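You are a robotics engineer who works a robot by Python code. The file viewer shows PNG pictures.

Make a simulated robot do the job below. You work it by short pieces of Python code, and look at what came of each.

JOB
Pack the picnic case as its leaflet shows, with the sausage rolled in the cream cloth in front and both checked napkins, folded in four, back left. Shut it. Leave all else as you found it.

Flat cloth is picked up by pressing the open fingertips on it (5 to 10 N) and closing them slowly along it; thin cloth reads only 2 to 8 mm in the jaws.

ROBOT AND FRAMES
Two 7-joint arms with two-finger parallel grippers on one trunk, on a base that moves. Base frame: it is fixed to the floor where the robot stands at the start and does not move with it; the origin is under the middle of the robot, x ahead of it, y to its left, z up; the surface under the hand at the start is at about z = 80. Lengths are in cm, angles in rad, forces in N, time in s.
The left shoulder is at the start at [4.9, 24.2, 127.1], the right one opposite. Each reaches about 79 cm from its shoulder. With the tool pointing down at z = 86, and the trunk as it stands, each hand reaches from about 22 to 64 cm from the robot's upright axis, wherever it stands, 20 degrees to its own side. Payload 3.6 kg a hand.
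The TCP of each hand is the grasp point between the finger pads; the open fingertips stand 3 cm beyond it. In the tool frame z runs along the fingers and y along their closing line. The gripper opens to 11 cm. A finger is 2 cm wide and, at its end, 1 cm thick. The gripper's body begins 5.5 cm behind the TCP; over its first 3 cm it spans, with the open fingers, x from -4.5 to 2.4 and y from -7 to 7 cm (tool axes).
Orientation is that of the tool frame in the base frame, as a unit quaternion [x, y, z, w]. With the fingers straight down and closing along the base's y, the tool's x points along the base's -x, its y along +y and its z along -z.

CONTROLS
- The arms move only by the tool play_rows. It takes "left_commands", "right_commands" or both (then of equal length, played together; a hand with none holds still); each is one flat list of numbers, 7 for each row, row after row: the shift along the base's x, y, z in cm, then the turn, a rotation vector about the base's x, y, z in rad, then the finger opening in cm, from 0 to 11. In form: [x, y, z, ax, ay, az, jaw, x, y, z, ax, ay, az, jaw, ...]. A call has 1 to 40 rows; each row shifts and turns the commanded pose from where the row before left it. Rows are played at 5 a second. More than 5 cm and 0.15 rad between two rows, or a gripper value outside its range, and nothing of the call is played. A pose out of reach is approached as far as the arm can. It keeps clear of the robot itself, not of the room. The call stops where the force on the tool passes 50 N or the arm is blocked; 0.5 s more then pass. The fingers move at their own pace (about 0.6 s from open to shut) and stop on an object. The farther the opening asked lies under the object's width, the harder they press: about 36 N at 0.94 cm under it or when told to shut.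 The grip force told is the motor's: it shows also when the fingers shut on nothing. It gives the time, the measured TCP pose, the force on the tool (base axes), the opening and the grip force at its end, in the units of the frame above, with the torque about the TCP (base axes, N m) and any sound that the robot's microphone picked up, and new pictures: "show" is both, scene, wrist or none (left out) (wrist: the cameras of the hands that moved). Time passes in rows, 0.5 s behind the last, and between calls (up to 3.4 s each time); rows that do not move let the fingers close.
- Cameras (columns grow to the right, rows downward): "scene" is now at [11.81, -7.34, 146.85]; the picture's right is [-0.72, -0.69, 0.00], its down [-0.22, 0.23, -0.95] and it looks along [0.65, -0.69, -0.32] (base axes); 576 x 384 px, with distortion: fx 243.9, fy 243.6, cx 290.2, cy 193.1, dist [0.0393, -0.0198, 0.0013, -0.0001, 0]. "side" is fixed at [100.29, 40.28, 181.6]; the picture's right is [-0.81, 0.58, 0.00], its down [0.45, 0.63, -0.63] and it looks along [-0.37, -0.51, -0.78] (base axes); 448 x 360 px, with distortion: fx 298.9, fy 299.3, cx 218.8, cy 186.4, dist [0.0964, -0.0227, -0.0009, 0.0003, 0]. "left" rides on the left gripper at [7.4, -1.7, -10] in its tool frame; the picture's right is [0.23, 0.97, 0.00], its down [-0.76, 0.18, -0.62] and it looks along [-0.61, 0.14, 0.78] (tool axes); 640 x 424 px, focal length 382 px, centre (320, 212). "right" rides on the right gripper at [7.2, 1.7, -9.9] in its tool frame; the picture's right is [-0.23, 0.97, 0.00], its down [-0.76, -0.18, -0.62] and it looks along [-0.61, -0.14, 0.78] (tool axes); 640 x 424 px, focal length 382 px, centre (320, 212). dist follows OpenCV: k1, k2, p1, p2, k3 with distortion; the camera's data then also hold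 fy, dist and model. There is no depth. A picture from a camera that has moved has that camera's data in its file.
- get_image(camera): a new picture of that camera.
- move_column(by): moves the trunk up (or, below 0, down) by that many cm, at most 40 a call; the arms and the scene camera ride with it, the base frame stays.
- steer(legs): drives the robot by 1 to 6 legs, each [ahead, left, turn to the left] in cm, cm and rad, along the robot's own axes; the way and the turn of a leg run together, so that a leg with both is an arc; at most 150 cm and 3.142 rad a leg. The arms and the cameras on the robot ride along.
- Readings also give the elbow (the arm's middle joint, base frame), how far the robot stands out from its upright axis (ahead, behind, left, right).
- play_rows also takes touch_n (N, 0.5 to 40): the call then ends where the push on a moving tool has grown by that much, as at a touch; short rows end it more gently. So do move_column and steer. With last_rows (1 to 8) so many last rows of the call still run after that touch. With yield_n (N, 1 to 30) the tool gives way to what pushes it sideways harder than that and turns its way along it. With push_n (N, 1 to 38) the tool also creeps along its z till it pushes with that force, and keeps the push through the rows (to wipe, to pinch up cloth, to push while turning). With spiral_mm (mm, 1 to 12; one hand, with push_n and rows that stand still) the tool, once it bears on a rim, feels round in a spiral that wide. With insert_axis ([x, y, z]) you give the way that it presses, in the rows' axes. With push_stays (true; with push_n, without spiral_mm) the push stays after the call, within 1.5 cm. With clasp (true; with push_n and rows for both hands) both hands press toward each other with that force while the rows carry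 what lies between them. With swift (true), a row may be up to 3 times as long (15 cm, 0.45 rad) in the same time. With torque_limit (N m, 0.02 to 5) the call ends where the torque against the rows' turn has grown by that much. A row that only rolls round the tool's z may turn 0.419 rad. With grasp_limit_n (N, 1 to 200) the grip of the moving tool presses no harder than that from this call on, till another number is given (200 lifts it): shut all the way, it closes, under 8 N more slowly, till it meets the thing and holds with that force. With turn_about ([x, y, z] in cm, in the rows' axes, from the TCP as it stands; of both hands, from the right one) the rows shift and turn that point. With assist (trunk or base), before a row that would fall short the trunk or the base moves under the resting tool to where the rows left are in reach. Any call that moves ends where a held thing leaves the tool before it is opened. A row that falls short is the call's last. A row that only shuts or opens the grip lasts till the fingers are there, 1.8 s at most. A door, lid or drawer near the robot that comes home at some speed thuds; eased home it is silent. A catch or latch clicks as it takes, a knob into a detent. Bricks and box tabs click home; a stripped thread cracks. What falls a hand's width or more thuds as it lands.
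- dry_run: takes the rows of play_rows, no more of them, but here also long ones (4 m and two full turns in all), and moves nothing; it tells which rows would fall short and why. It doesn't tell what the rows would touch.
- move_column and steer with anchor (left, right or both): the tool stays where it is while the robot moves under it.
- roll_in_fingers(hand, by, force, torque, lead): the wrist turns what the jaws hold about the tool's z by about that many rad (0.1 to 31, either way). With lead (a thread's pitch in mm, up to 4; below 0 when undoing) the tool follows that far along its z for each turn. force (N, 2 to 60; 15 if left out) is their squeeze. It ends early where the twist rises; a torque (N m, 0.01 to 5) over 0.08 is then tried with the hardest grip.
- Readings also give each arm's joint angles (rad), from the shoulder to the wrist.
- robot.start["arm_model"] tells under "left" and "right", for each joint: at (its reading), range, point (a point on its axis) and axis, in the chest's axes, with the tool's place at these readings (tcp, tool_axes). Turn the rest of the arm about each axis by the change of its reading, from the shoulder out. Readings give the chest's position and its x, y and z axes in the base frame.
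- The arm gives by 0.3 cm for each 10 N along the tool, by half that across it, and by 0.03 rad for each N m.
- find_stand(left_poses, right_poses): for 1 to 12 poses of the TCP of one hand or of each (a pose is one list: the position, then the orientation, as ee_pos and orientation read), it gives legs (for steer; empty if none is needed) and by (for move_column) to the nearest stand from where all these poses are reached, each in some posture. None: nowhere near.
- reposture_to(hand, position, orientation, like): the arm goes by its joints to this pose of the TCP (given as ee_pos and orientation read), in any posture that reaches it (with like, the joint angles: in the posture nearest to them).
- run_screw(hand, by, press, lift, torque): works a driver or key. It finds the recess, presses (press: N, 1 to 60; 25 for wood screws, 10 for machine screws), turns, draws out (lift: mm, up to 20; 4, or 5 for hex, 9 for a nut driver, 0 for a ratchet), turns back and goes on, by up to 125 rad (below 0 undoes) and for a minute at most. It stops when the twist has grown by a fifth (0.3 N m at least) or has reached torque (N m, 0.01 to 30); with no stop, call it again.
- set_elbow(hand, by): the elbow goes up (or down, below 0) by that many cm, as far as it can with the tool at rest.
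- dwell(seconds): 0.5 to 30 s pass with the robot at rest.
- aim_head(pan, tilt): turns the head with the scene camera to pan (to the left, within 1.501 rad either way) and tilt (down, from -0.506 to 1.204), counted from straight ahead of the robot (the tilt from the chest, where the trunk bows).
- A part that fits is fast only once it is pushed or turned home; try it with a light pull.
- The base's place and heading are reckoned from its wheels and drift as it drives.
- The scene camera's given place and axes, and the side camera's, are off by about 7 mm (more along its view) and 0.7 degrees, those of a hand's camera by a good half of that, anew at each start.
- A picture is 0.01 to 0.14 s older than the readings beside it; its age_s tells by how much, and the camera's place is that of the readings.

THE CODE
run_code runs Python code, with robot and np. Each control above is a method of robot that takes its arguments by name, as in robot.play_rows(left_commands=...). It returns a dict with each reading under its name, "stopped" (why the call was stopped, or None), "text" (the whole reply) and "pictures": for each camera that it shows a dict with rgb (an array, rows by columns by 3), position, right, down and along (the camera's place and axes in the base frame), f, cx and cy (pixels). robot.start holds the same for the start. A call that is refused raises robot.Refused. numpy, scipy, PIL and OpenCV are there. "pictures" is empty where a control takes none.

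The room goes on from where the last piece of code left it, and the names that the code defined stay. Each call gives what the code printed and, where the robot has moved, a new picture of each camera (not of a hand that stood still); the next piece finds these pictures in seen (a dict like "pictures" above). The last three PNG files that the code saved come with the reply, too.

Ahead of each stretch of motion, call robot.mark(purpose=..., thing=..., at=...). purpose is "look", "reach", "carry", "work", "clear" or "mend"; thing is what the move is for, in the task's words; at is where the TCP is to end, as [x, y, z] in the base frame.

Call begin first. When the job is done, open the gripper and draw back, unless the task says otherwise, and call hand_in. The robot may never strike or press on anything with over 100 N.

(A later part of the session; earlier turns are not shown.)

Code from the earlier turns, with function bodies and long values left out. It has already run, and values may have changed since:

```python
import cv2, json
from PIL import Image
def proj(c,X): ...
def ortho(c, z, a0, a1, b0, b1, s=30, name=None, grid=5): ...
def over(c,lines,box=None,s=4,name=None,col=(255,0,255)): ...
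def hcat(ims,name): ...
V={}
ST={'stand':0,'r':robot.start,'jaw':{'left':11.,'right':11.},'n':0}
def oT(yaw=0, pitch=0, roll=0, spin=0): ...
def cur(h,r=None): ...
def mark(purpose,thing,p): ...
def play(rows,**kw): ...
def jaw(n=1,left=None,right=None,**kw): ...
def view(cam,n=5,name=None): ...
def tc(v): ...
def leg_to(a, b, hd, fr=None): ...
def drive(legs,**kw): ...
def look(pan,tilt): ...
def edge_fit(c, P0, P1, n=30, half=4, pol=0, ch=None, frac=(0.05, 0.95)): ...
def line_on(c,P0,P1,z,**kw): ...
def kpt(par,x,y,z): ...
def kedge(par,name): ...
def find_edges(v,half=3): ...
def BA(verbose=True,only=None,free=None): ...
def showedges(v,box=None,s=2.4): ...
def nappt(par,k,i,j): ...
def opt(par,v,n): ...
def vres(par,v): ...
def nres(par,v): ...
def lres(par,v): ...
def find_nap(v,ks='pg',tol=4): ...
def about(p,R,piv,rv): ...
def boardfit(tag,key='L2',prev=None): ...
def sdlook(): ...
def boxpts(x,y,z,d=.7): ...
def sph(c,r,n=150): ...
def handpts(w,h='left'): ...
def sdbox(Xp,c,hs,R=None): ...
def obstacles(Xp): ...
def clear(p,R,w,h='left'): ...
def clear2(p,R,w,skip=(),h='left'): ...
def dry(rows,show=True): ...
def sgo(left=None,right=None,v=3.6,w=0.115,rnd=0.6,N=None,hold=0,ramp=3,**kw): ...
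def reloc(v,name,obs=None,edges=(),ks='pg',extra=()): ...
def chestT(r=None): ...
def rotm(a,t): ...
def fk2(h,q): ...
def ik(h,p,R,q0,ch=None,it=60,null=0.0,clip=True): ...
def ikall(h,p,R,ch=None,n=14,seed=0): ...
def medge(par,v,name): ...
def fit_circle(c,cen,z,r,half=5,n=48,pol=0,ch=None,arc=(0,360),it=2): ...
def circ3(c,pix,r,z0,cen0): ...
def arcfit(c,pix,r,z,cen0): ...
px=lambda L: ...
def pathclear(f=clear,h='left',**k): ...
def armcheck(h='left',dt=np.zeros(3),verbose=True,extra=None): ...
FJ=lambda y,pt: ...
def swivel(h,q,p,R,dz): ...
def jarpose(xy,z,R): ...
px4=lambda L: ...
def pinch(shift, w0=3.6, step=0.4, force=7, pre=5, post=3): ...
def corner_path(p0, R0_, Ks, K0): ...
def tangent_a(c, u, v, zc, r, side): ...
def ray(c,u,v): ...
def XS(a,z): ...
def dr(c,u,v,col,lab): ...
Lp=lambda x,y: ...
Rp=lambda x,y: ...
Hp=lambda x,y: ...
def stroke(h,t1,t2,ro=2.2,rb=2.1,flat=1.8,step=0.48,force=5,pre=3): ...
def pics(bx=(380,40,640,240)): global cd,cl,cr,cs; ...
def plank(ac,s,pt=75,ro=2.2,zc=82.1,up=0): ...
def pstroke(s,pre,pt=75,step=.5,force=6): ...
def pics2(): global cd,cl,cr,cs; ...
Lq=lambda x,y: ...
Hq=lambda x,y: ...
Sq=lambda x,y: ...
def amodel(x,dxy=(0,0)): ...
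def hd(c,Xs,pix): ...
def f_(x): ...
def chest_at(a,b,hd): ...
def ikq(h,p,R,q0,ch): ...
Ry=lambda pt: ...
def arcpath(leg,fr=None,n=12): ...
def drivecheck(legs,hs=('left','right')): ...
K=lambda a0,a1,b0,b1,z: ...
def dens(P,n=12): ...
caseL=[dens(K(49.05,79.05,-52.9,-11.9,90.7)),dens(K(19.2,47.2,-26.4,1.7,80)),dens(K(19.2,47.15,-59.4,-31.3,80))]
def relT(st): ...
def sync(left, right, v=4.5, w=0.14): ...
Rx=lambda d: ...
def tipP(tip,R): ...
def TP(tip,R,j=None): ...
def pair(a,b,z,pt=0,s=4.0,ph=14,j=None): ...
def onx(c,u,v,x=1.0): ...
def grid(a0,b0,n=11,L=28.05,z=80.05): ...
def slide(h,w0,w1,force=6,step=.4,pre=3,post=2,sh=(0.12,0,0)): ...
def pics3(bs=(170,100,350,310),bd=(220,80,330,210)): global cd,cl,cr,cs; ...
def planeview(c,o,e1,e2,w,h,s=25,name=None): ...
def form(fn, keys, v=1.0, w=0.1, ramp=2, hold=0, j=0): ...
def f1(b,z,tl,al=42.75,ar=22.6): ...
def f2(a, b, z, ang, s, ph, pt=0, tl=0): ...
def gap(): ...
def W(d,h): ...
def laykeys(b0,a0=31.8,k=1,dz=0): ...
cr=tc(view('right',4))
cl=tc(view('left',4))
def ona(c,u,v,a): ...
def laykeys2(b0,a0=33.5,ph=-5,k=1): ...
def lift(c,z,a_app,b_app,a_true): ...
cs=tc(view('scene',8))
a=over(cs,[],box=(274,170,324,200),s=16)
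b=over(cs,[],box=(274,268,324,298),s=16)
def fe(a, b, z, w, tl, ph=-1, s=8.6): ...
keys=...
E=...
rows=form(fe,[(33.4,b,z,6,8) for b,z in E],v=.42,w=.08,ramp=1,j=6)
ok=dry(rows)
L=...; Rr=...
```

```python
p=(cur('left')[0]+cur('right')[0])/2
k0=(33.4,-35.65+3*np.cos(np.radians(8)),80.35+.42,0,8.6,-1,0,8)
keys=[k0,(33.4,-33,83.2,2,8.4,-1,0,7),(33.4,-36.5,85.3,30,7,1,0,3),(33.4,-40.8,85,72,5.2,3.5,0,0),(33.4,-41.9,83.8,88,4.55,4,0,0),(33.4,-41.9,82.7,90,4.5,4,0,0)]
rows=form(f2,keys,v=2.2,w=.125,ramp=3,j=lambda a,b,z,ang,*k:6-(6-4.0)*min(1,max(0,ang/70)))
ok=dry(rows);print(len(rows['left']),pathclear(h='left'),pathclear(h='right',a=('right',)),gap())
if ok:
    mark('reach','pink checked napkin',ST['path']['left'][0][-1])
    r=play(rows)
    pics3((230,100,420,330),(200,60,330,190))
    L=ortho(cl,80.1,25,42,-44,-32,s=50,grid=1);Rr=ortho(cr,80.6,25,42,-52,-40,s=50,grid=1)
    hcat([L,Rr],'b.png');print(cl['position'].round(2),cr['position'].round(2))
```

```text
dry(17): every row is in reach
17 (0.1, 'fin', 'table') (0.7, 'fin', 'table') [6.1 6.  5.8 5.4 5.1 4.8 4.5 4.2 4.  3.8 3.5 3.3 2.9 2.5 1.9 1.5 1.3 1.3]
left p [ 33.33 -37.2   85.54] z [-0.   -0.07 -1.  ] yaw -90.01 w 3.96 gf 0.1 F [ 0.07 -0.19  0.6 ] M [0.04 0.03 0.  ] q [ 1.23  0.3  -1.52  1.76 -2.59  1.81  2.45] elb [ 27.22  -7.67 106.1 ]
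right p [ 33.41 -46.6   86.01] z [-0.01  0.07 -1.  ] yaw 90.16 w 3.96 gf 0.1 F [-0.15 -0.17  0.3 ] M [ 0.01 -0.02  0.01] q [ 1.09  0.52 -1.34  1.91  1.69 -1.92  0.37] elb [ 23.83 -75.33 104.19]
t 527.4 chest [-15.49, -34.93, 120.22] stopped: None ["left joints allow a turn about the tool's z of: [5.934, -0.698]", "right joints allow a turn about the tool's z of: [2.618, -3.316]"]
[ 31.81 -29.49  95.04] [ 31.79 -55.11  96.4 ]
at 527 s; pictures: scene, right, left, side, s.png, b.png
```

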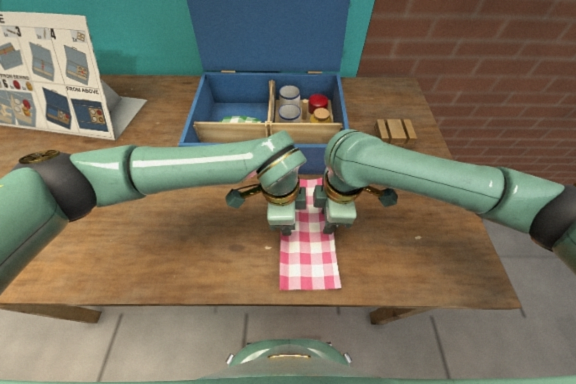

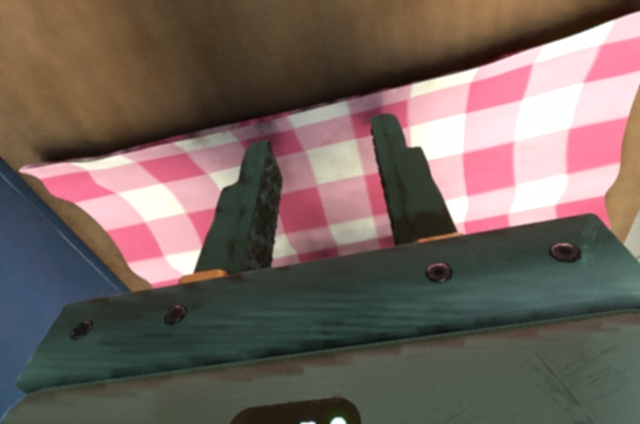

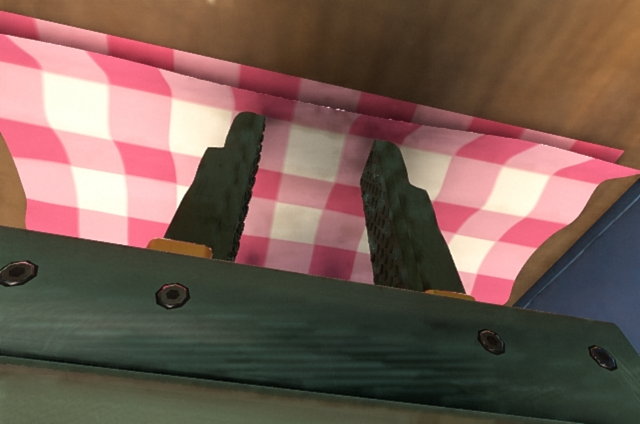

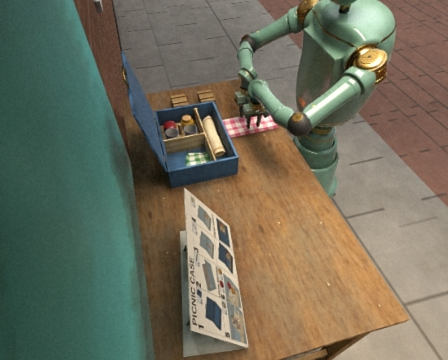

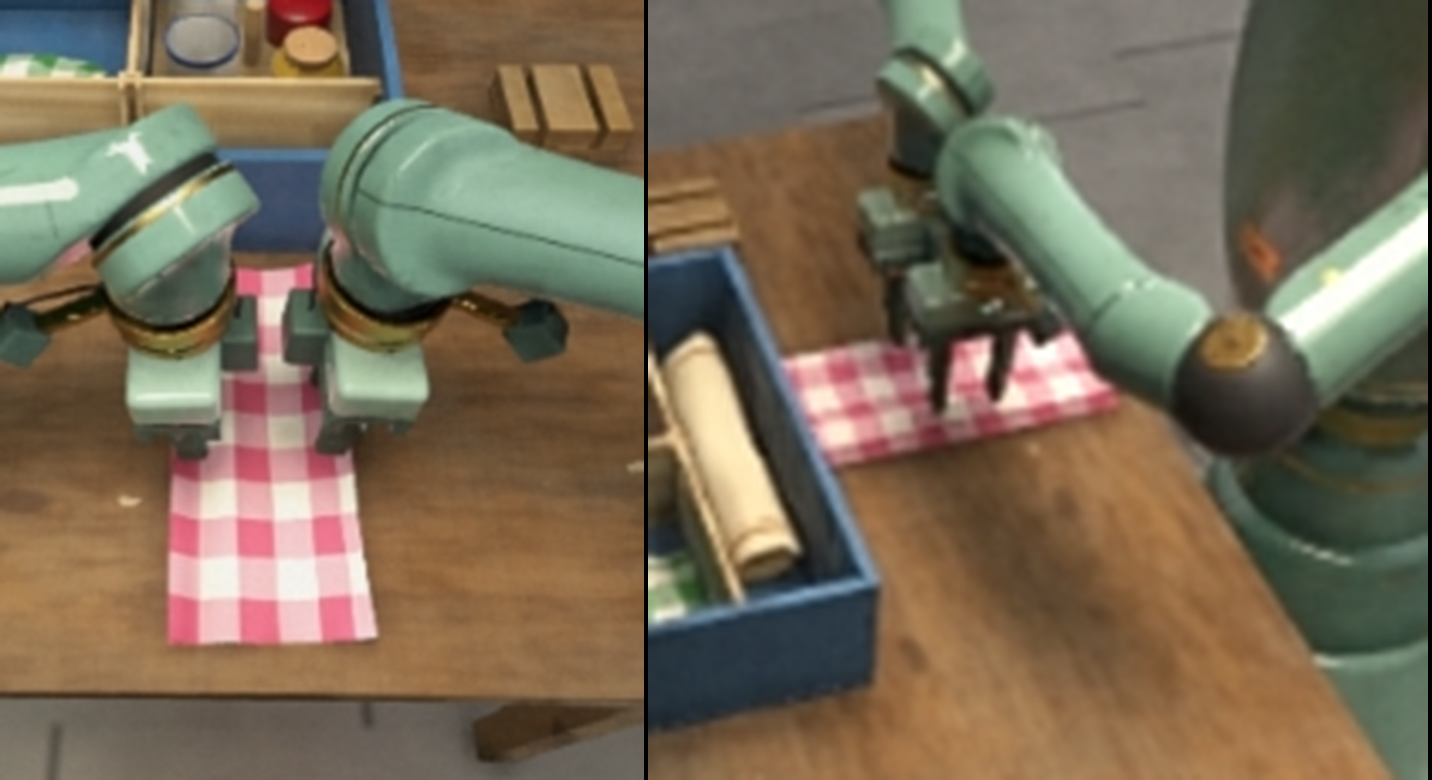

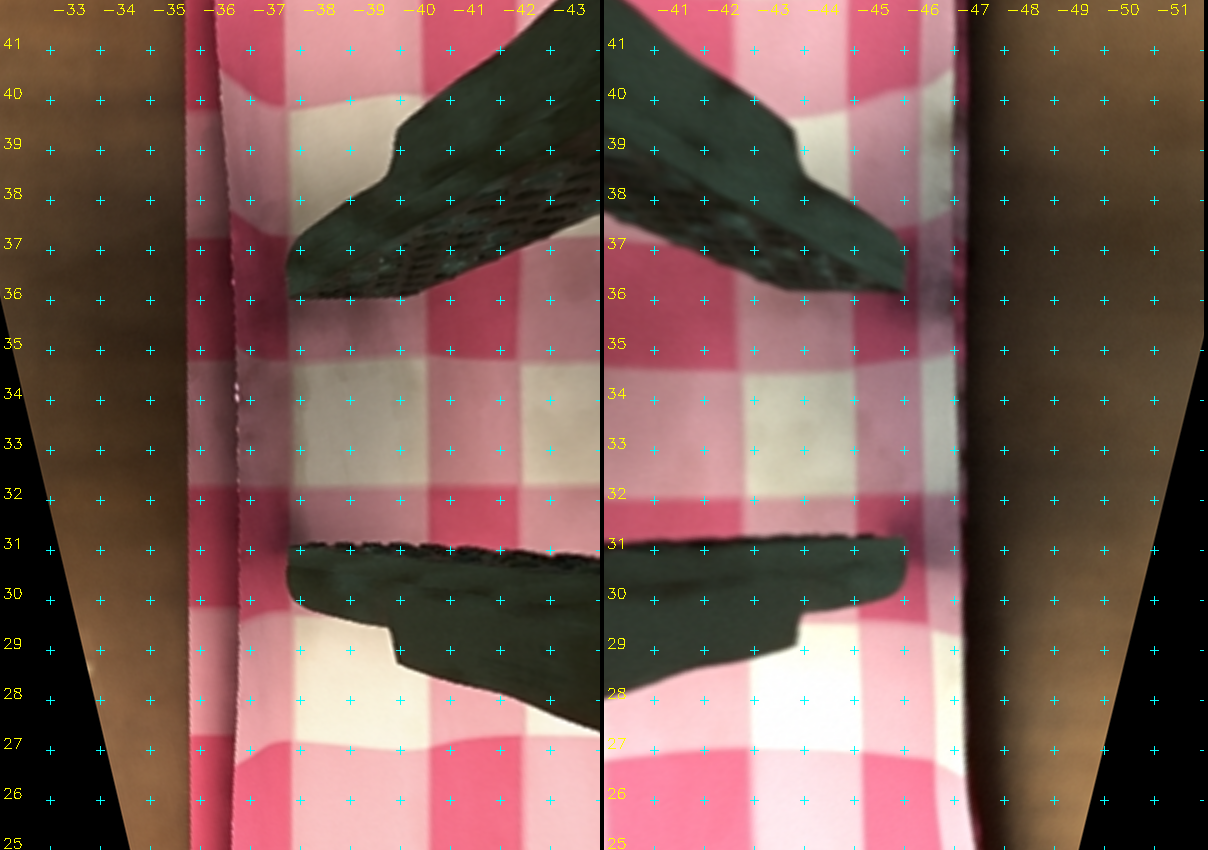

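```python
rows=form(f2,[(33.4,-41.9,82.7,90,4.5,4),(33.43,-41.9,81.5,90,4.5,4),(33.45,-41.9,80.45,90,4.5,4)],v=.6,ramp=1,j=4.0)
r=play(rows,touch_n=5)
if not r['stopped']:
    mark('work','pink checked napkin',cur('left')[0]-[0,0,.3])
    r=slide(['left','right'],4.0,0,force=7,step=.4,pre=5,post=3)
    pics3((230,100,420,330),(200,60,330,190))
```

```text
left p [ 33.5  -37.15  83.31] z [ 0.   -0.07 -1.  ] yaw -90.26 w 3.96 gf 0.0 F [0.09 0.04 0.4 ] M [-0.01  0.02 -0.01] q [ 1.19  0.29 -1.53  1.72 -2.61  1.76  2.44] elb [ 26.63  -7.79 104.8 ]
right p [ 33.45 -46.57  83.8 ] z [ 0.    0.07 -1.  ] yaw 89.98 w 3.96 gf 0.1 F [-0.37 -0.15  0.4 ] M [ 0.02 -0.03  0.  ] q [ 1.04  0.5  -1.34  1.88  1.62 -1.91  0.33] elb [ 23.   -74.87 102.6 ]
t 529.1 chest [-15.46, -34.93, 120.13] stopped: None ["left joints allow a turn about the tool's z of: [5.934, -0.698]", "right joints allow a turn about the tool's z of: [2.618, -3.316]"]
left p [ 33.54 -37.21  82.91] z [ 0.   -0.07 -1.  ] yaw -90.10 w 0.18 gf 36.2 F [-0.35  0.62  7.9 ] M [ 0.09  0.02 -0.01] q [ 1.18  0.29 -1.53  1.7  -2.62  1.75  2.44] elb [ 26.47  -7.96 104.59]
right p [ 33.56 -46.47  83.52] z [ 0.    0.06 -1.  ] yaw 89.82 w 0.22 gf 36.4 F [-1.2  -0.79  6.7 ] M [-0.06  0.01  0.01] q [ 1.04  0.49 -1.34  1.86  1.61 -1.9   0.33] elb [ 23.04 -74.65 102.61]
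t 540.0 chest [-15.53, -34.9, 120.13] stopped: None ["left joints allow a turn about the tool's z of: [5.934, -0.698]", "right joints allow a turn about the tool's z of: [2.618, -3.316]"]
at 540 s; pictures: scene, right, left, side, s.png
```

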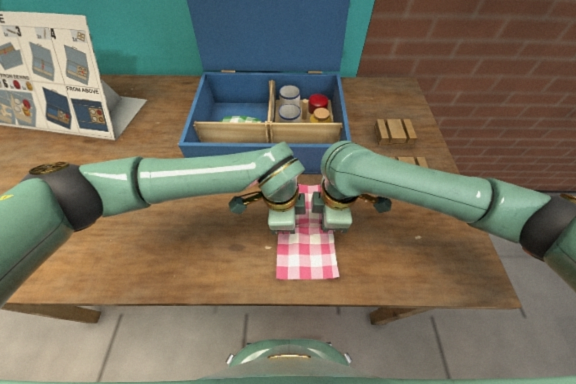

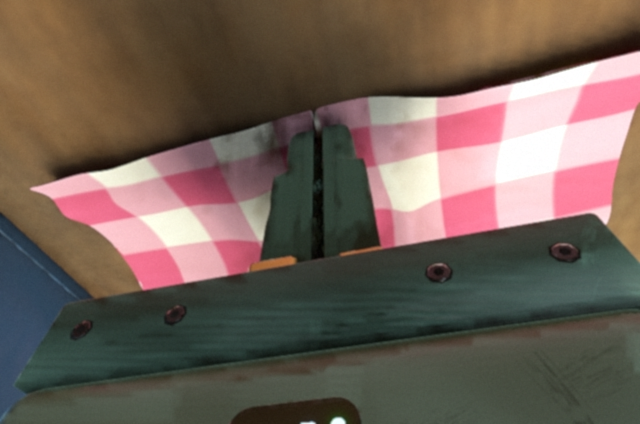

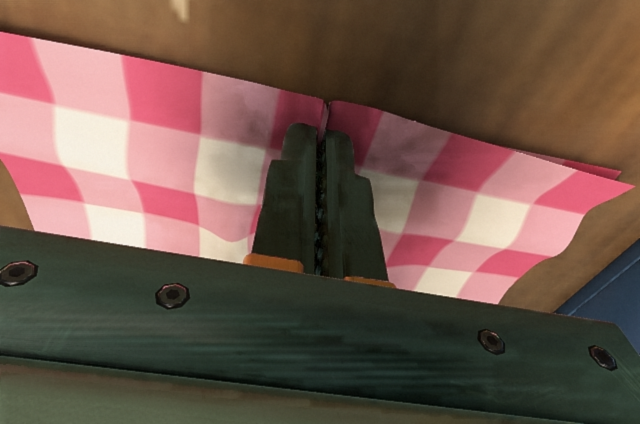

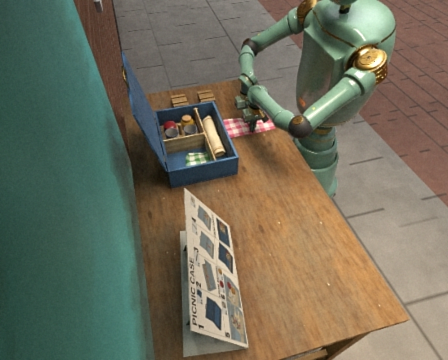

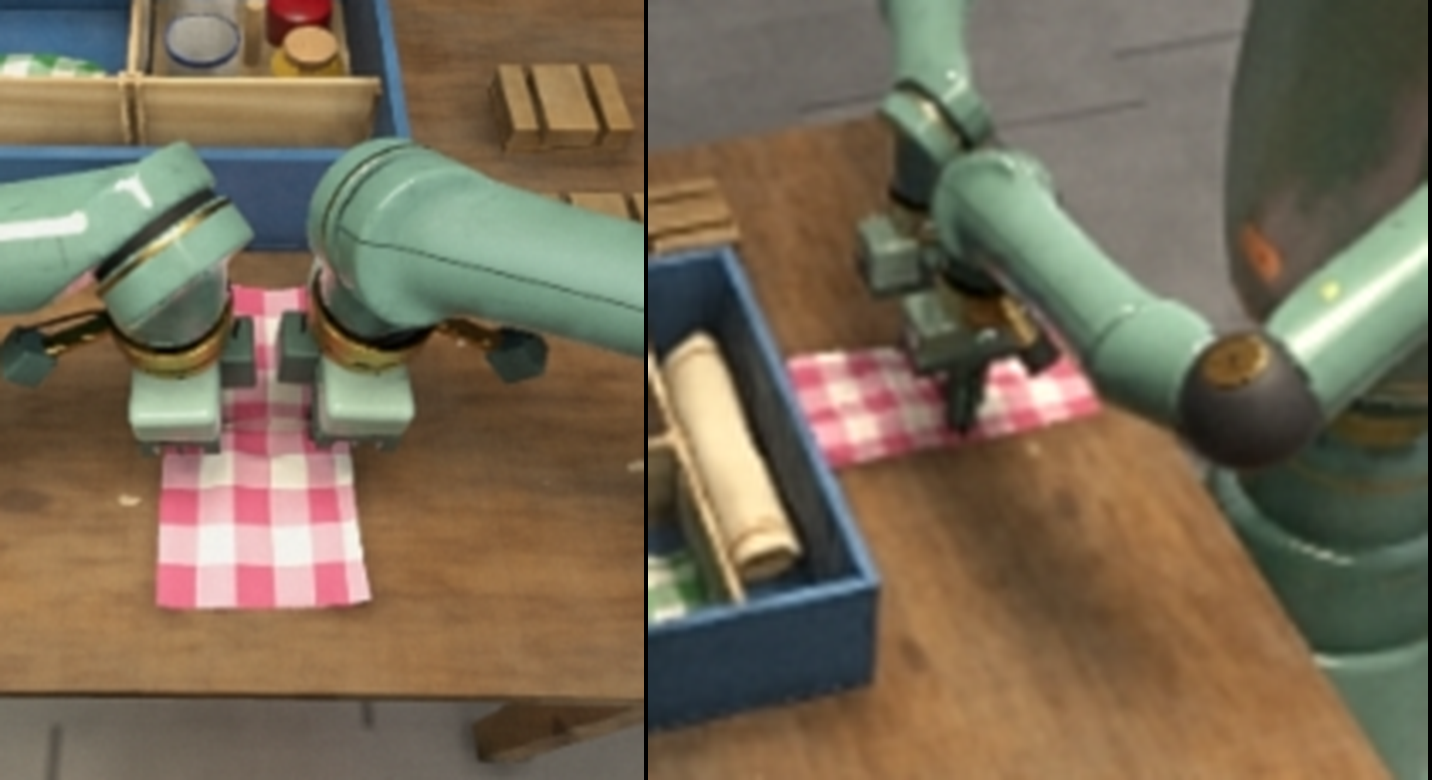

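```python
mark('carry','pink checked napkin',[62.5,-18,86])
rows=form(f2,[(33.55,-41.85,80.1,90,4.45,4),(33.55,-41.85,83,90,4.42,4.5),(33.55,-41.85,86,90,4.4,5)],v=1.0,ramp=2,j=0)
r=play(rows)
pics3((250,170,380,310),(205,85,305,165))
```

```text
left p [ 33.62 -37.19  88.52] z [-0.01 -0.08 -1.  ] yaw -90.02 w 0.18 gf 35.6 F [0.41 0.05 0.  ] M [-0.01  0.04 -0.01] q [ 1.28  0.31 -1.49  1.8  -2.55  1.86  2.44] elb [ 27.83  -7.33 107.51]
right p [ 33.51 -46.54  89.14] z [ 0.    0.09 -1.  ] yaw 90.40 w 0.22 gf 36.2 F [-0.34 -0.24  0.2 ] M [ 0.01 -0.04  0.  ] q [ 1.16  0.53 -1.33  1.96  1.78 -1.96  0.42] elb [ 24.64 -75.74 105.79]
t 542.0 chest [-15.46, -34.95, 120.14] stopped: None ["left joints allow a turn about the tool's z of: [5.76, -0.698]", "right joints allow a turn about the tool's z of: [2.618, -3.491]"]
at 542 s; pictures: scene, right, left, side, s.png
```

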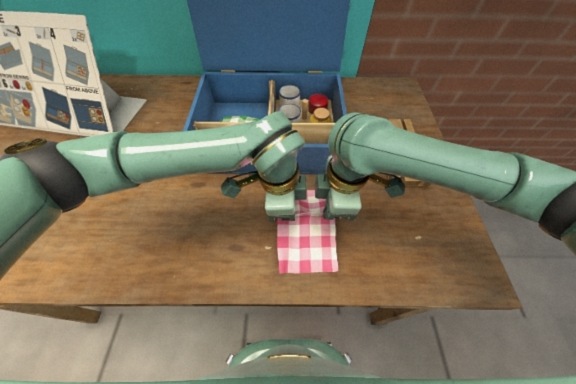

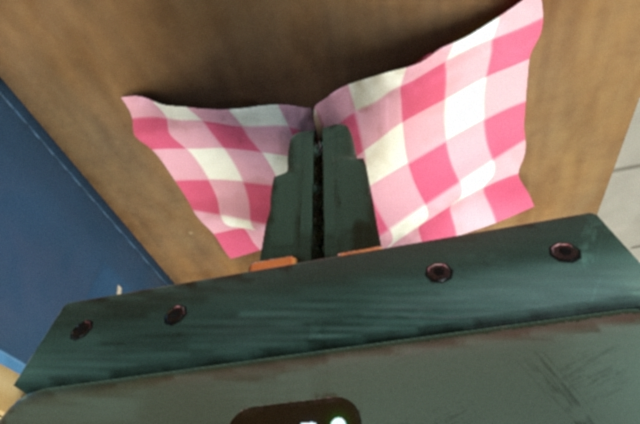

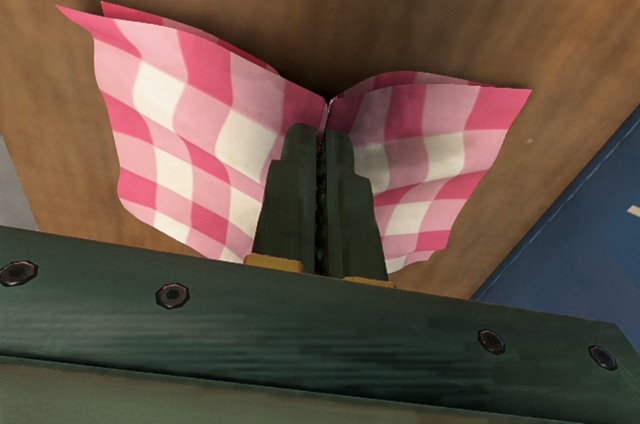

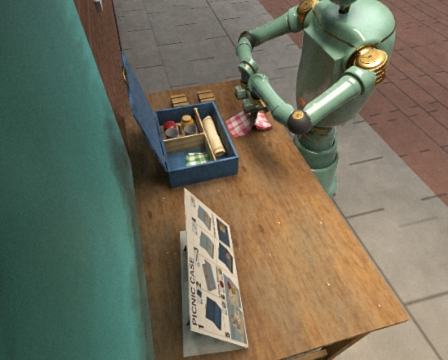

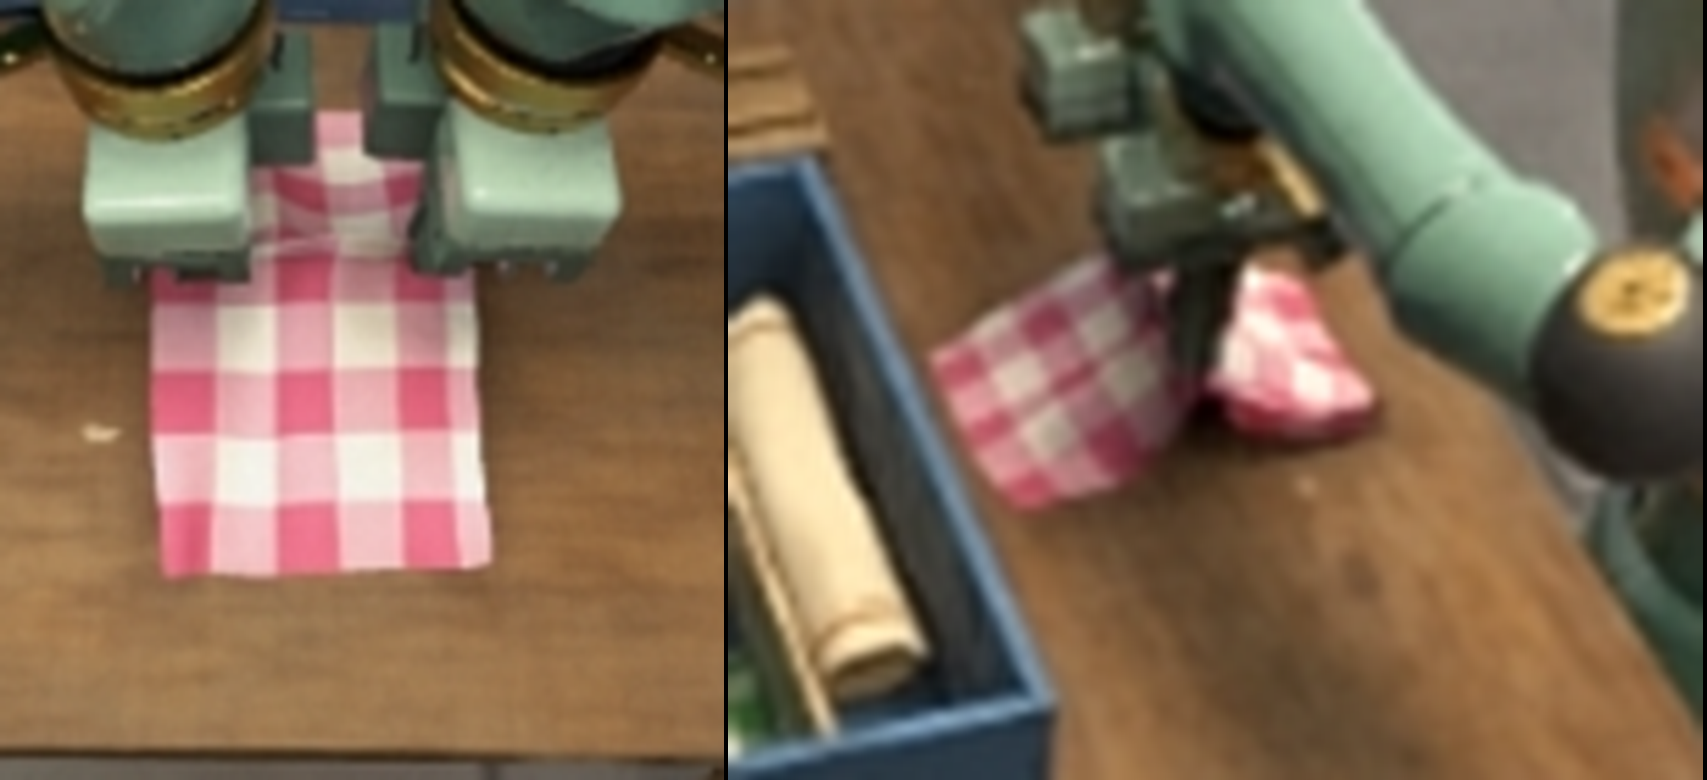

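```python
keys=[(33.55,-41.85,86,90,4.4,5,0),(33.6,-41.85,91,90,4.35,5.5,0),(34.5,-41.4,96.5,90,4.3,6,2),(38.5,-39.7,102.5,90,4.3,6,8),(44,-38.1,105.5,90,4.3,6,12)]
rows=form(f2,keys,v=1.6,ramp=3,j=0)
ok=dry(rows);print(len(rows['left']),gap().min())
if ok:
    r=play(rows)
    pics3((220,60,370,230),(190,50,300,160))
```

```text
dry(19): every row is in reach
19 1.4
left p [ 43.4  -33.46 108.22] z [ 0.21 -0.11 -0.97] yaw -90.14 w 0.18 gf 36.3 F [0.02 0.22 0.2 ] M [-0.01  0.05 -0.01] q [ 1.69  0.39 -1.34  1.72 -2.39  2.01  2.19] elb [ 29.76  -4.86 120.09]
right p [ 43.43 -42.71 108.79] z [ 0.21  0.1  -0.97] yaw 89.81 w 0.22 gf 36.5 F [-0.91 -0.14  0.2 ] M [-0.   -0.1  -0.01] q [ 1.63  0.36 -1.24  1.71  2.1  -2.14  0.46] elb [ 30.18 -70.68 118.51]
t 546.3 chest [-15.44, -34.94, 120.12] stopped: None ["left joints allow a turn about the tool's z of: [5.411, -1.047]", "right joints allow a turn about the tool's z of: [3.491, -3.84]"]
at 547 s; pictures: scene, right, left, side, s.png
```

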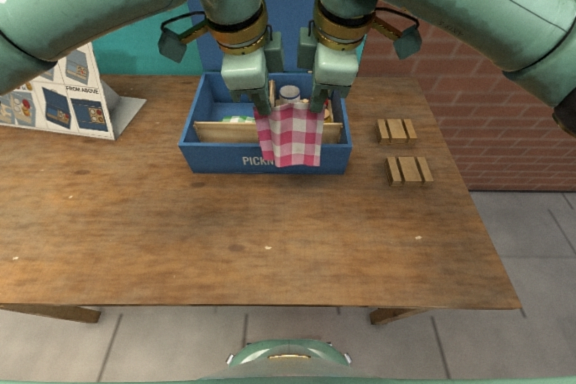

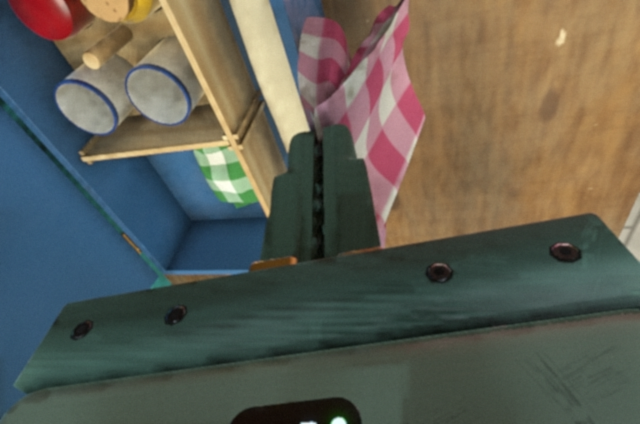

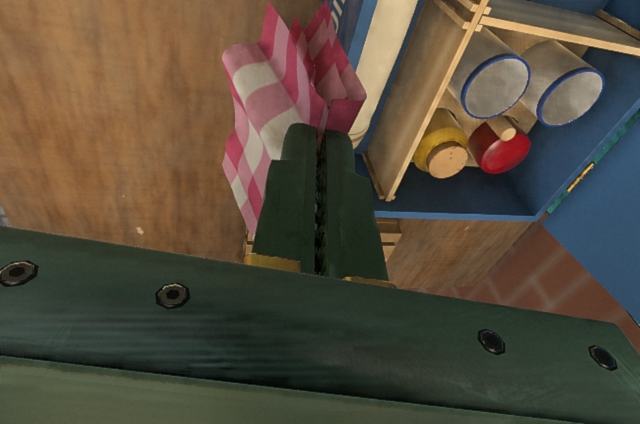

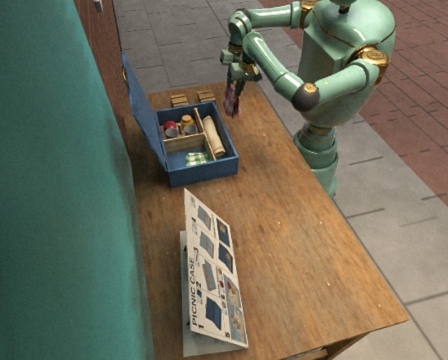

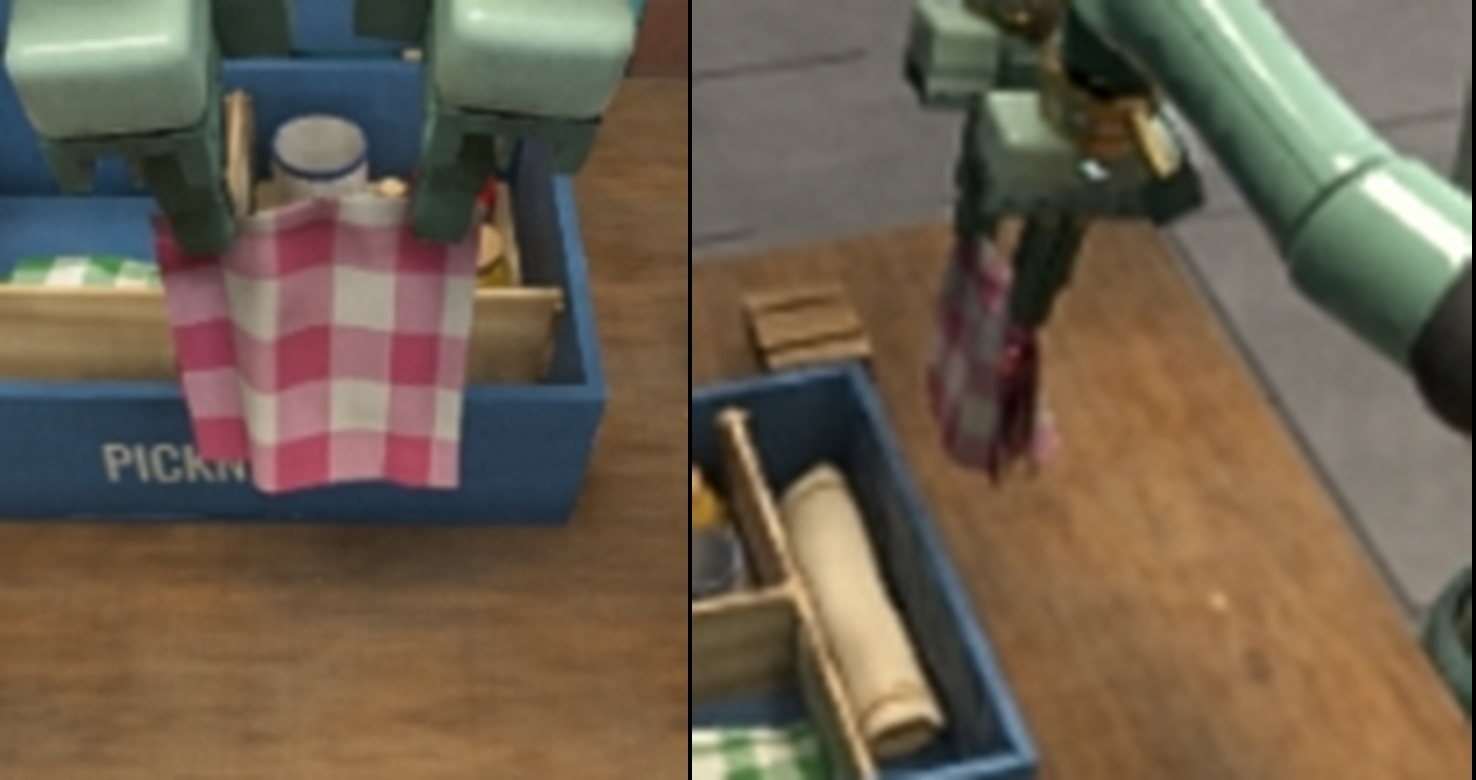

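```python
leg=leg_to(2.2,-22.5,0);print(leg,drivecheck([leg]))
```

```text
-6.9 -38.1 0 | [ 43. -33. 108.] (15.3, 'fin', 'case') | [ 43. -43. 109.] (15.8, 'fin', 'case') [ 46. -29. 109.]
-5.6 -35.9 0 | [ 45. -31. 108.] (15.1, 'fin', 'case') | [ 45. -40. 109.] (15.7, 'fin', 'case') [ 47. -27. 109.]
-4.3 -33.7 0 | [ 46. -29. 108.] (14.9, 'fin', 'case') | [ 46. -38. 109.] (15.4, 'fin', 'case') [ 48. -25. 109.]
-3.0 -31.4 0 | [ 47. -27. 108.] (14.5, 'fin', 'case') | [ 47. -36. 109.] (15.0, 'fin', 'case') [ 50. -23. 109.]
-1.7 -29.2 0 | [ 49. -25. 108.] (14.1, 'fin', 'case') | [ 49. -34. 109.] (14.7, 'fin', 'case') [ 51. -20. 109.]
-0.4 -27.0 0 | [ 50. -22. 108.] (13.9, 'fin', 'case') | [ 50. -32. 109.] (14.4, 'fin', 'case') [ 52. -18. 109.]
0.9 -24.7 0 | [ 51. -20. 108.] (13.7, 'fin', 'case') | [ 51. -29. 109.] (14.3, 'fin', 'case') [ 54. -16. 109.]
2.2 -22.5 0 | [ 52. -18. 108.] (13.7, 'fin', 'case') | [ 52. -27. 109.] (14.2, 'fin', 'case') [ 55. -14. 109.]
[9.1, 15.62, -0.0023] None
at 547 s; pictures: none, as the robot has not moved
```

```python
Hc=np.array([86.9,-32.4,122.]);ims=[];names=[]
for k,v in V.items():
    try: c=tc(v)
    except Exception as e: continue
    d=Hc-c['position'];w=d@c['along']
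    if w<5: continue
    u=proj(c,Hc[None])[0];H,W=c['rgb'].shape[:2]
    if 5<u[0]<W-5 and 5<u[1]<H-5 and np.linalg.norm(d)/w<1.9:
        hw=10*c['f']/w;names.append((k,round(float(w)),u.round().tolist(),c['position'].round().tolist()))
        ims.append(over(c,[Hc[None]],box=tuple(int(x) for x in(u[0]-hw,u[1]-hw*.7,u[0]+hw,u[1]+hw*.7)),s=480/(2*hw)))
print(names)
ims=[cv2.resize(i,(480,336)) for i in ims][:12]
while len(ims)%3: ims.append(np.zeros_like(ims[0]))
Image.fromarray(np.vstack([np.hstack(ims[i:i+3]) for i in range(0,len(ims),3)])).save('a.png')
```

```text
[('H1', 58, [544.0, 119.0], [14.0, 5.0, 144.0]), ('H2', 65, [199.0, 26.0], [12.0, -4.0, 142.0]), ('S0', 108, [124.0, 76.0], [81.0, 72.0, 181.0]), ('H3', 60, [246.0, 69.0], [21.0, -29.0, 136.0]), ('H4', 60, [246.0, 70.0], [21.0, -29.0, 136.0]), ('S4', 108, [124.0, 76.0], [81.0, 72.0, 181.0]), ('H5', 60, [246.0, 70.0], [21.0, -29.0, 136.0]), ('H6', 60, [246.0, 70.0], [21.0, -29.0, 136.0]), ('H10', 60, [246.0, 69.0], [21.0, -29.0, 136.0]), ('H11', 60, [246.0, 69.0], [21.0, -29.0, 136.0]), ('H12', 60, [198.0, 77.0], [18.0, -25.0, 136.0]), ('H13', 60, [198.0, 77.0], [18.0, -25.0, 136.0]), ('H20', 61, [198.0, 77.0], [18.0, -25.0, 136.0]), ('H26', 60, [198.0, 77.0], [18.0, -25.0, 136.0])]
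at 547 s; pictures: a.png
```

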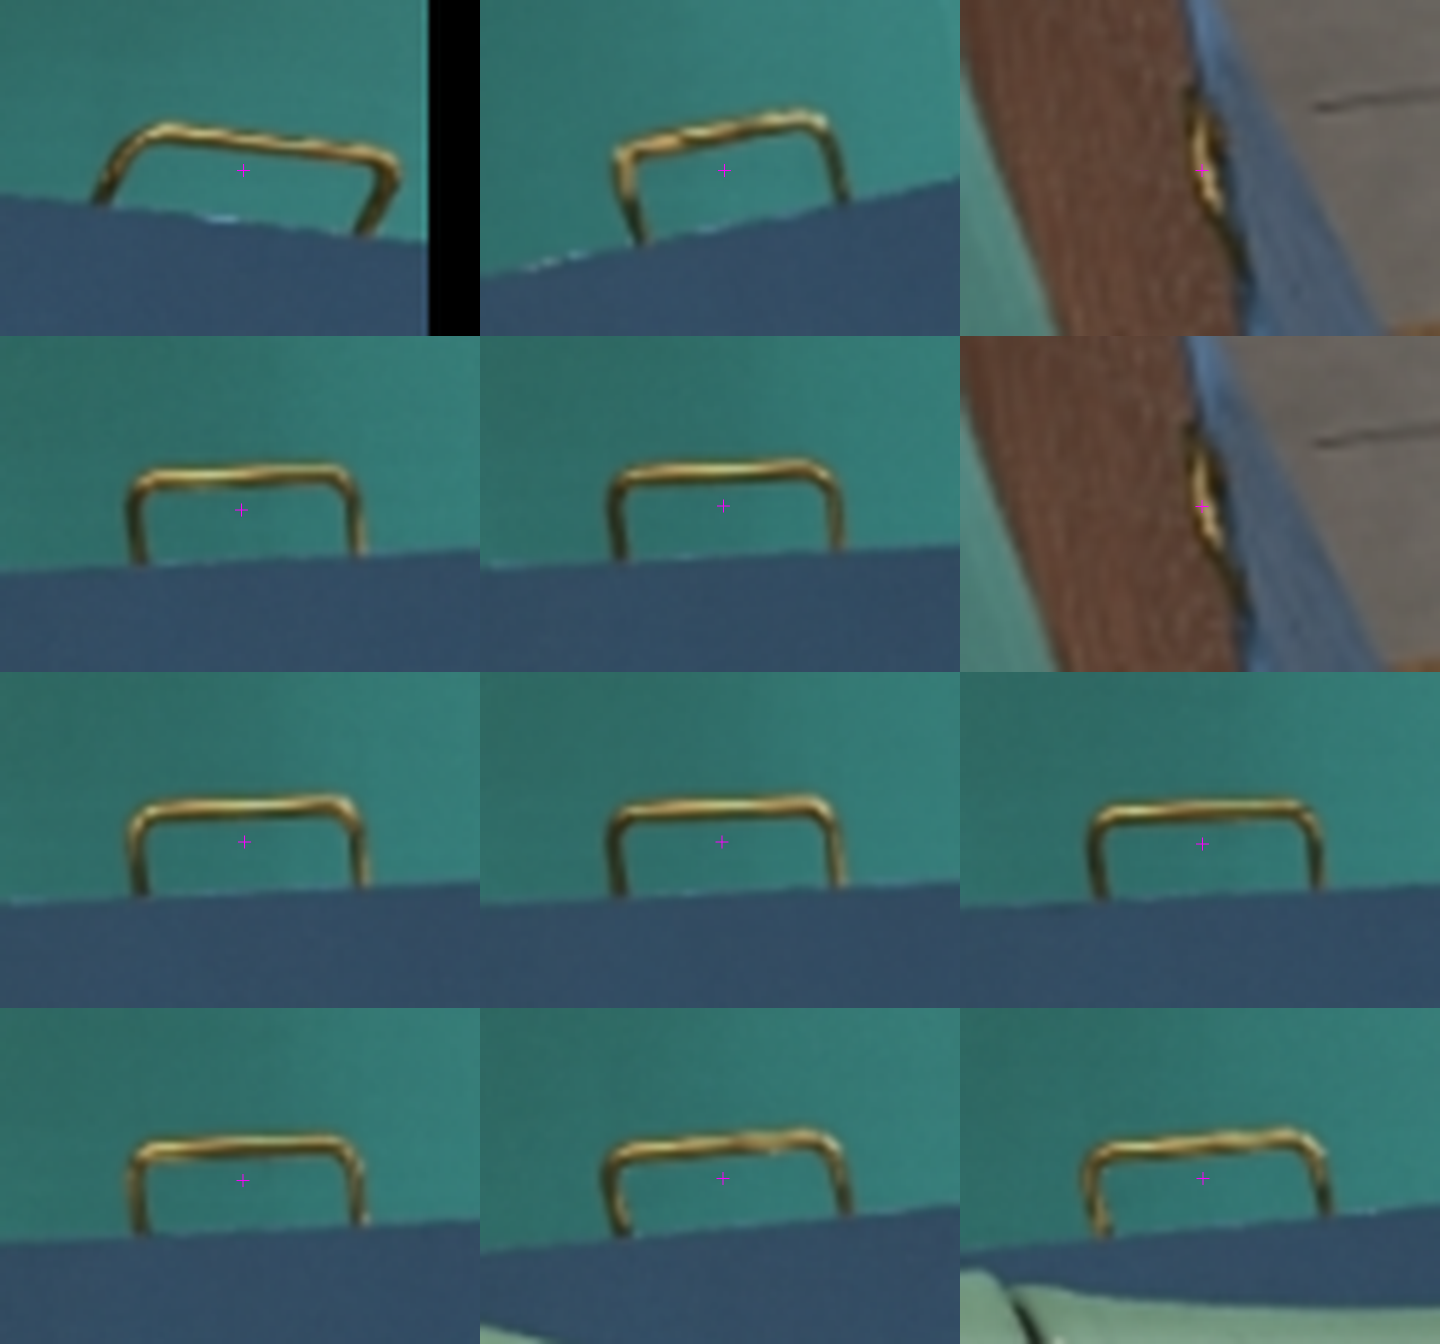

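```python
HG=np.array([79.05,90.9])
def barpos(th,rho=33.5,off=.5):
    # th: lid angle from vertical, + = leaning back, -90 = shut
    t=np.radians(th);u=np.array([np.sin(t),np.cos(t)]);n=np.array([np.cos(t),-np.sin(t)]);p=HG+rho*u+off*n;return np.array([p[0],-32.4,p[1]])
print(barpos(13.8),barpos(-90))
for st in((2.2,-22.5,0),(4.2,-22.5,0)):
    ch=chest_at(*st)
    for h,yaw in(('right',90),('left',270)):
        q=np.array(ST['r'][h+'_joint angles']);print(st,h)
        seq=[(np.array([62,-27 if h=='right' else -18,100.]),10),(np.array([68,-32,115.]),50),(np.array([78,-32.4,124.]),78)]+[(barpos(th),pt) for th,pt in((13.8,82),(0,80),(-20,75),(-40,68),(-60,60),(-75,52),(-90,45))]
        for p,pt in seq:
            R=Ry(pt)*oT(yaw);tcp=p-1.7*R.apply([0,0,1])
            q,err,el,mg=ikq(h,tcp,R,q,ch);print('  ',tcp.round(1),pt,'err %.2f mg %.2f'%(err,mg),q.round(2),el.round(0))
```

```text
[ 87.53 -32.4  123.31] [ 45.55 -32.4   91.4 ]
(2.2, -22.5, 0) right
   [ 61.7 -27.  101.7] 10 err 0.00 mg 0.58 [ 1.63  0.18 -1.42  1.18  1.92 -1.91  0.03] [ 40. -49. 118.]
   [ 66.7 -32.  116.1] 50 err 0.00 mg 0.82 [ 1.75  0.42 -1.36  1.58  1.34 -1.71  0.1 ] [ 39. -57. 122.]
   [ 76.3 -32.4 124.4] 78 err 0.00 mg 0.69 [ 1.63  0.28 -1.16  1.29  0.63 -1.29 -0.17] [ 40. -53. 119.]
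   [ 85.8 -32.4 123.6] 82 err 0.00 mg 0.32 [ 1.75 -0.08 -1.18  0.36  0.43 -0.61 -0.48] [ 40. -42. 122.]
   [ 77.9 -32.4 124.7] 80 err 0.00 mg 0.64 [ 1.61  0.24 -1.1   1.2   0.54 -1.21 -0.24] [ 40. -52. 118.]
   [ 66.4 -32.4 123. ] 75 err 0.00 mg 0.83 [ 1.57  0.43 -1.14  1.78  0.82 -1.73  0.08] [ 38. -57. 117.]
   [ 56.3 -32.4 117.5] 68 err 0.00 mg 0.89 [ 1.81  0.57 -1.52  2.17  1.17 -1.97  0.62] [ 37. -61. 123.]
   [ 48.8 -32.4 108.9] 60 err 0.01 mg 0.75 [ 1.85  0.55 -1.77  2.39  1.29 -2.11  1.01] [ 37. -61. 123.]
   [ 45.5 -32.4 101.1] 52 err 0.01 mg 0.69 [ 1.65  0.53 -1.81  2.42  1.24 -2.17  1.08] [ 37. -60. 118.]
   [ 44.3 -32.4  92.6] 45 err 0.01 mg 0.71 [ 1.14  0.57 -1.57  2.31  0.97 -2.15  0.79] [ 33. -61. 105.]
(2.2, -22.5, 0) left
   [ 61.7 -18.  101.7] 10 err 0.00 mg 0.57 [ 1.85  0.17 -1.8   1.18 -1.99  1.6   2.1 ] [ 40.   4. 124.]
   [ 66.7 -32.  116.1] 50 err 0.01 mg 0.22 [ 2.05 -0.19 -1.83  1.01 -2.36  1.41  2.51] [ 38.  -7. 129.]
   [ 76.3 -32.4 124.4] 78 err 2.62 mg 0.00 [ 1.97 -0.4  -1.98  0.4  -2.51  0.95  2.64] [ 36. -13. 126.]
   [ 85.8 -32.4 123.6] 82 err 13.85 mg 0.05 [ 1.91 -0.31 -2.38  0.4  -2.34  0.76  2.95] [ 38. -10. 124.]
   [ 77.9 -32.4 124.7] 80 err 16.56 mg 0.00 [ 1.87 -0.4  -2.04  0.03 -2.32  0.78  2.49] [ 37. -13. 123.]
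   [ 66.4 -32.4 123. ] 75 err 0.49 mg 0.00 [ 2.48 -0.37 -2.41  1.23 -2.2   1.01 -3.  ] [ 31. -12. 138.]
   [ 56.3 -32.4 117.5] 68 err 0.01 mg 0.08 [ 2.58 -0.32 -2.23  1.63 -2.3   1.25 -2.9 ] [ 29. -10. 141.]
   [ 48.8 -32.4 108.9] 60 err 0.01 mg 0.03 [ 2.5  -0.37 -2.17  1.83 -2.35  1.38 -2.75] [ 30. -12. 139.]
   [ 45.5 -32.4 101.1] 52 err 0.55 mg 0.00 [ 2.31 -0.4  -2.18  1.85 -2.41  1.42 -2.69] [ 33. -13. 134.]
   [ 44.3 -32.4  92.6] 45 err 1.07 mg 0.00 [ 2.04 -0.4  -2.26  1.76 -2.51  1.43 -2.7 ] [ 36. -13. 127.]
(4.2, -22.5, 0) right
   [ 61.7 -27.  101.7] 10 err 0.00 mg 0.62 [ 1.65  0.22 -1.47  1.3   1.95 -1.9   0.1 ] [ 42. -51. 118.]
   [ 66.7 -32.  116.1] 50 err 0.00 mg 0.85 [ 1.78  0.45 -1.4   1.68  1.38 -1.75  0.18] [ 40. -58. 123.]
   [ 76.3 -32.4 124.4] 78 err 0.00 mg 0.73 [ 1.63  0.33 -1.17  1.4   0.66 -1.38 -0.11] [ 41. -54. 119.]
   [ 85.8 -32.4 123.6] 82 err 0.00 mg 0.47 [ 1.68  0.07 -1.17  0.73  0.42 -0.84 -0.34] [ 42. -46. 120.]
   [ 77.9 -32.4 124.7] 80 err 0.00 mg 0.68 [ 1.58  0.28 -1.09  1.33  0.56 -1.31 -0.19] [ 42. -53. 117.]
   [ 66.4 -32.4 123. ] 75 err 0.00 mg 0.87 [ 1.6   0.46 -1.18  1.86  0.88 -1.8   0.17] [ 40. -58. 118.]
   [ 56.3 -32.4 117.5] 68 err 0.01 mg 0.85 [ 1.89  0.58 -1.58  2.24  1.23 -2.01  0.73] [ 38. -61. 125.]
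   [ 48.8 -32.4 108.9] 60 err 0.01 mg 0.72 [ 1.94  0.51 -1.84  2.46  1.35 -2.15  1.14] [ 39. -60. 126.]
   [ 45.5 -32.4 101.1] 52 err 0.01 mg 0.65 [ 1.74  0.48 -1.91  2.47  1.3  -2.21  1.24] [ 40. -59. 120.]
   [ 44.3 -32.4  92.6] 45 err 0.01 mg 0.63 [ 1.16  0.57 -1.63  2.37  1.01 -2.23  0.9 ] [ 35. -61. 105.]
(4.2, -22.5, 0) left
   [ 61.7 -18.  101.7] 10 err 0.00 mg 0.62 [ 1.85  0.22 -1.79  1.3  -2.01  1.61  2.17] [ 42.   5. 124.]
   [ 66.7 -32.  116.1] 50 err 0.01 mg 0.25 [ 2.07 -0.15 -1.82  1.13 -2.4   1.46  2.57] [ 40.  -6. 130.]
   [ 76.3 -32.4 124.4] 78 err 0.00 mg 0.09 [ 2.03 -0.31 -1.95  0.7  -2.65  1.1   2.75] [ 39. -11. 128.]
   [ 85.8 -32.4 123.6] 82 err 13.24 mg 0.00 [ 1.8  -0.4  -2.23  0.1  -2.31  0.71  2.7 ] [ 39. -13. 121.]
   [ 77.9 -32.4 124.7] 80 err 12.60 mg 0.00 [ 2.15 -0.4  -2.57  0.57 -2.03  0.81 -3.  ] [ 37. -12. 130.]
   [ 66.4 -32.4 123. ] 75 err 0.15 mg 0.00 [ 2.51 -0.34 -2.35  1.33 -2.27  1.09 -3.  ] [ 32. -11. 139.]
   [ 56.3 -32.4 117.5] 68 err 0.01 mg 0.08 [ 2.61 -0.32 -2.2   1.7  -2.31  1.29 -2.88] [ 30. -10. 142.]
   [ 48.8 -32.4 108.9] 60 err 0.01 mg 0.02 [ 2.53 -0.38 -2.13  1.88 -2.35  1.42 -2.73] [ 31. -12. 139.]
   [ 45.5 -32.4 101.1] 52 err 1.18 mg 0.00 [ 2.32 -0.4  -2.15  1.9  -2.42  1.48 -2.68] [ 35. -13. 135.]
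   [ 44.3 -32.4  92.6] 45 err 1.74 mg 0.00 [ 2.03 -0.4  -2.24  1.81 -2.54  1.5  -2.68] [ 38. -13. 127.]
at 547 s; pictures: none, as the robot has not moved
```

```python
leg=leg_to(3.5,-22.5,0);print(leg)
r=drive([leg])
vs=view('scene',6);cs=tc(vs)
over(cs,caseL() if callable(caseL) else caseL,s=2.4,name='b.png')
print(cur('left')[0],cur('right')[0])
```

```text
[10.4, 15.62, -0.0023]
left p [ 53.83 -17.94 108.22] z [ 0.21 -0.11 -0.97] yaw -90.23 w 0.18 gf 35.8 F [ 0.07 -0.19  0.2 ] M [ 0.04  0.05 -0.01] q [ 1.69  0.39 -1.34  1.72 -2.39  2.01  2.19] elb [ 40.28  10.61 120.1 ]
right p [ 53.88 -27.23 108.7 ] z [ 0.2   0.11 -0.97] yaw 89.55 w 0.22 gf 36.2 F [-0.47 -0.18  0.6 ] M [ 0.01 -0.04  0.02] q [ 1.63  0.36 -1.24  1.7   2.1  -2.14  0.46] elb [ 40.56 -55.17 118.49]
t 549.3 chest [-0.02, -24.21, 120.11] stopped: None []
base [  3.52 -22.66   0.02] [55.0, 31.0, 40.0, 40.0]
[ 53.83 -17.94 108.22] [ 53.88 -27.23 108.7 ]
at 550 s; pictures: scene, right, left, side, b.png
```

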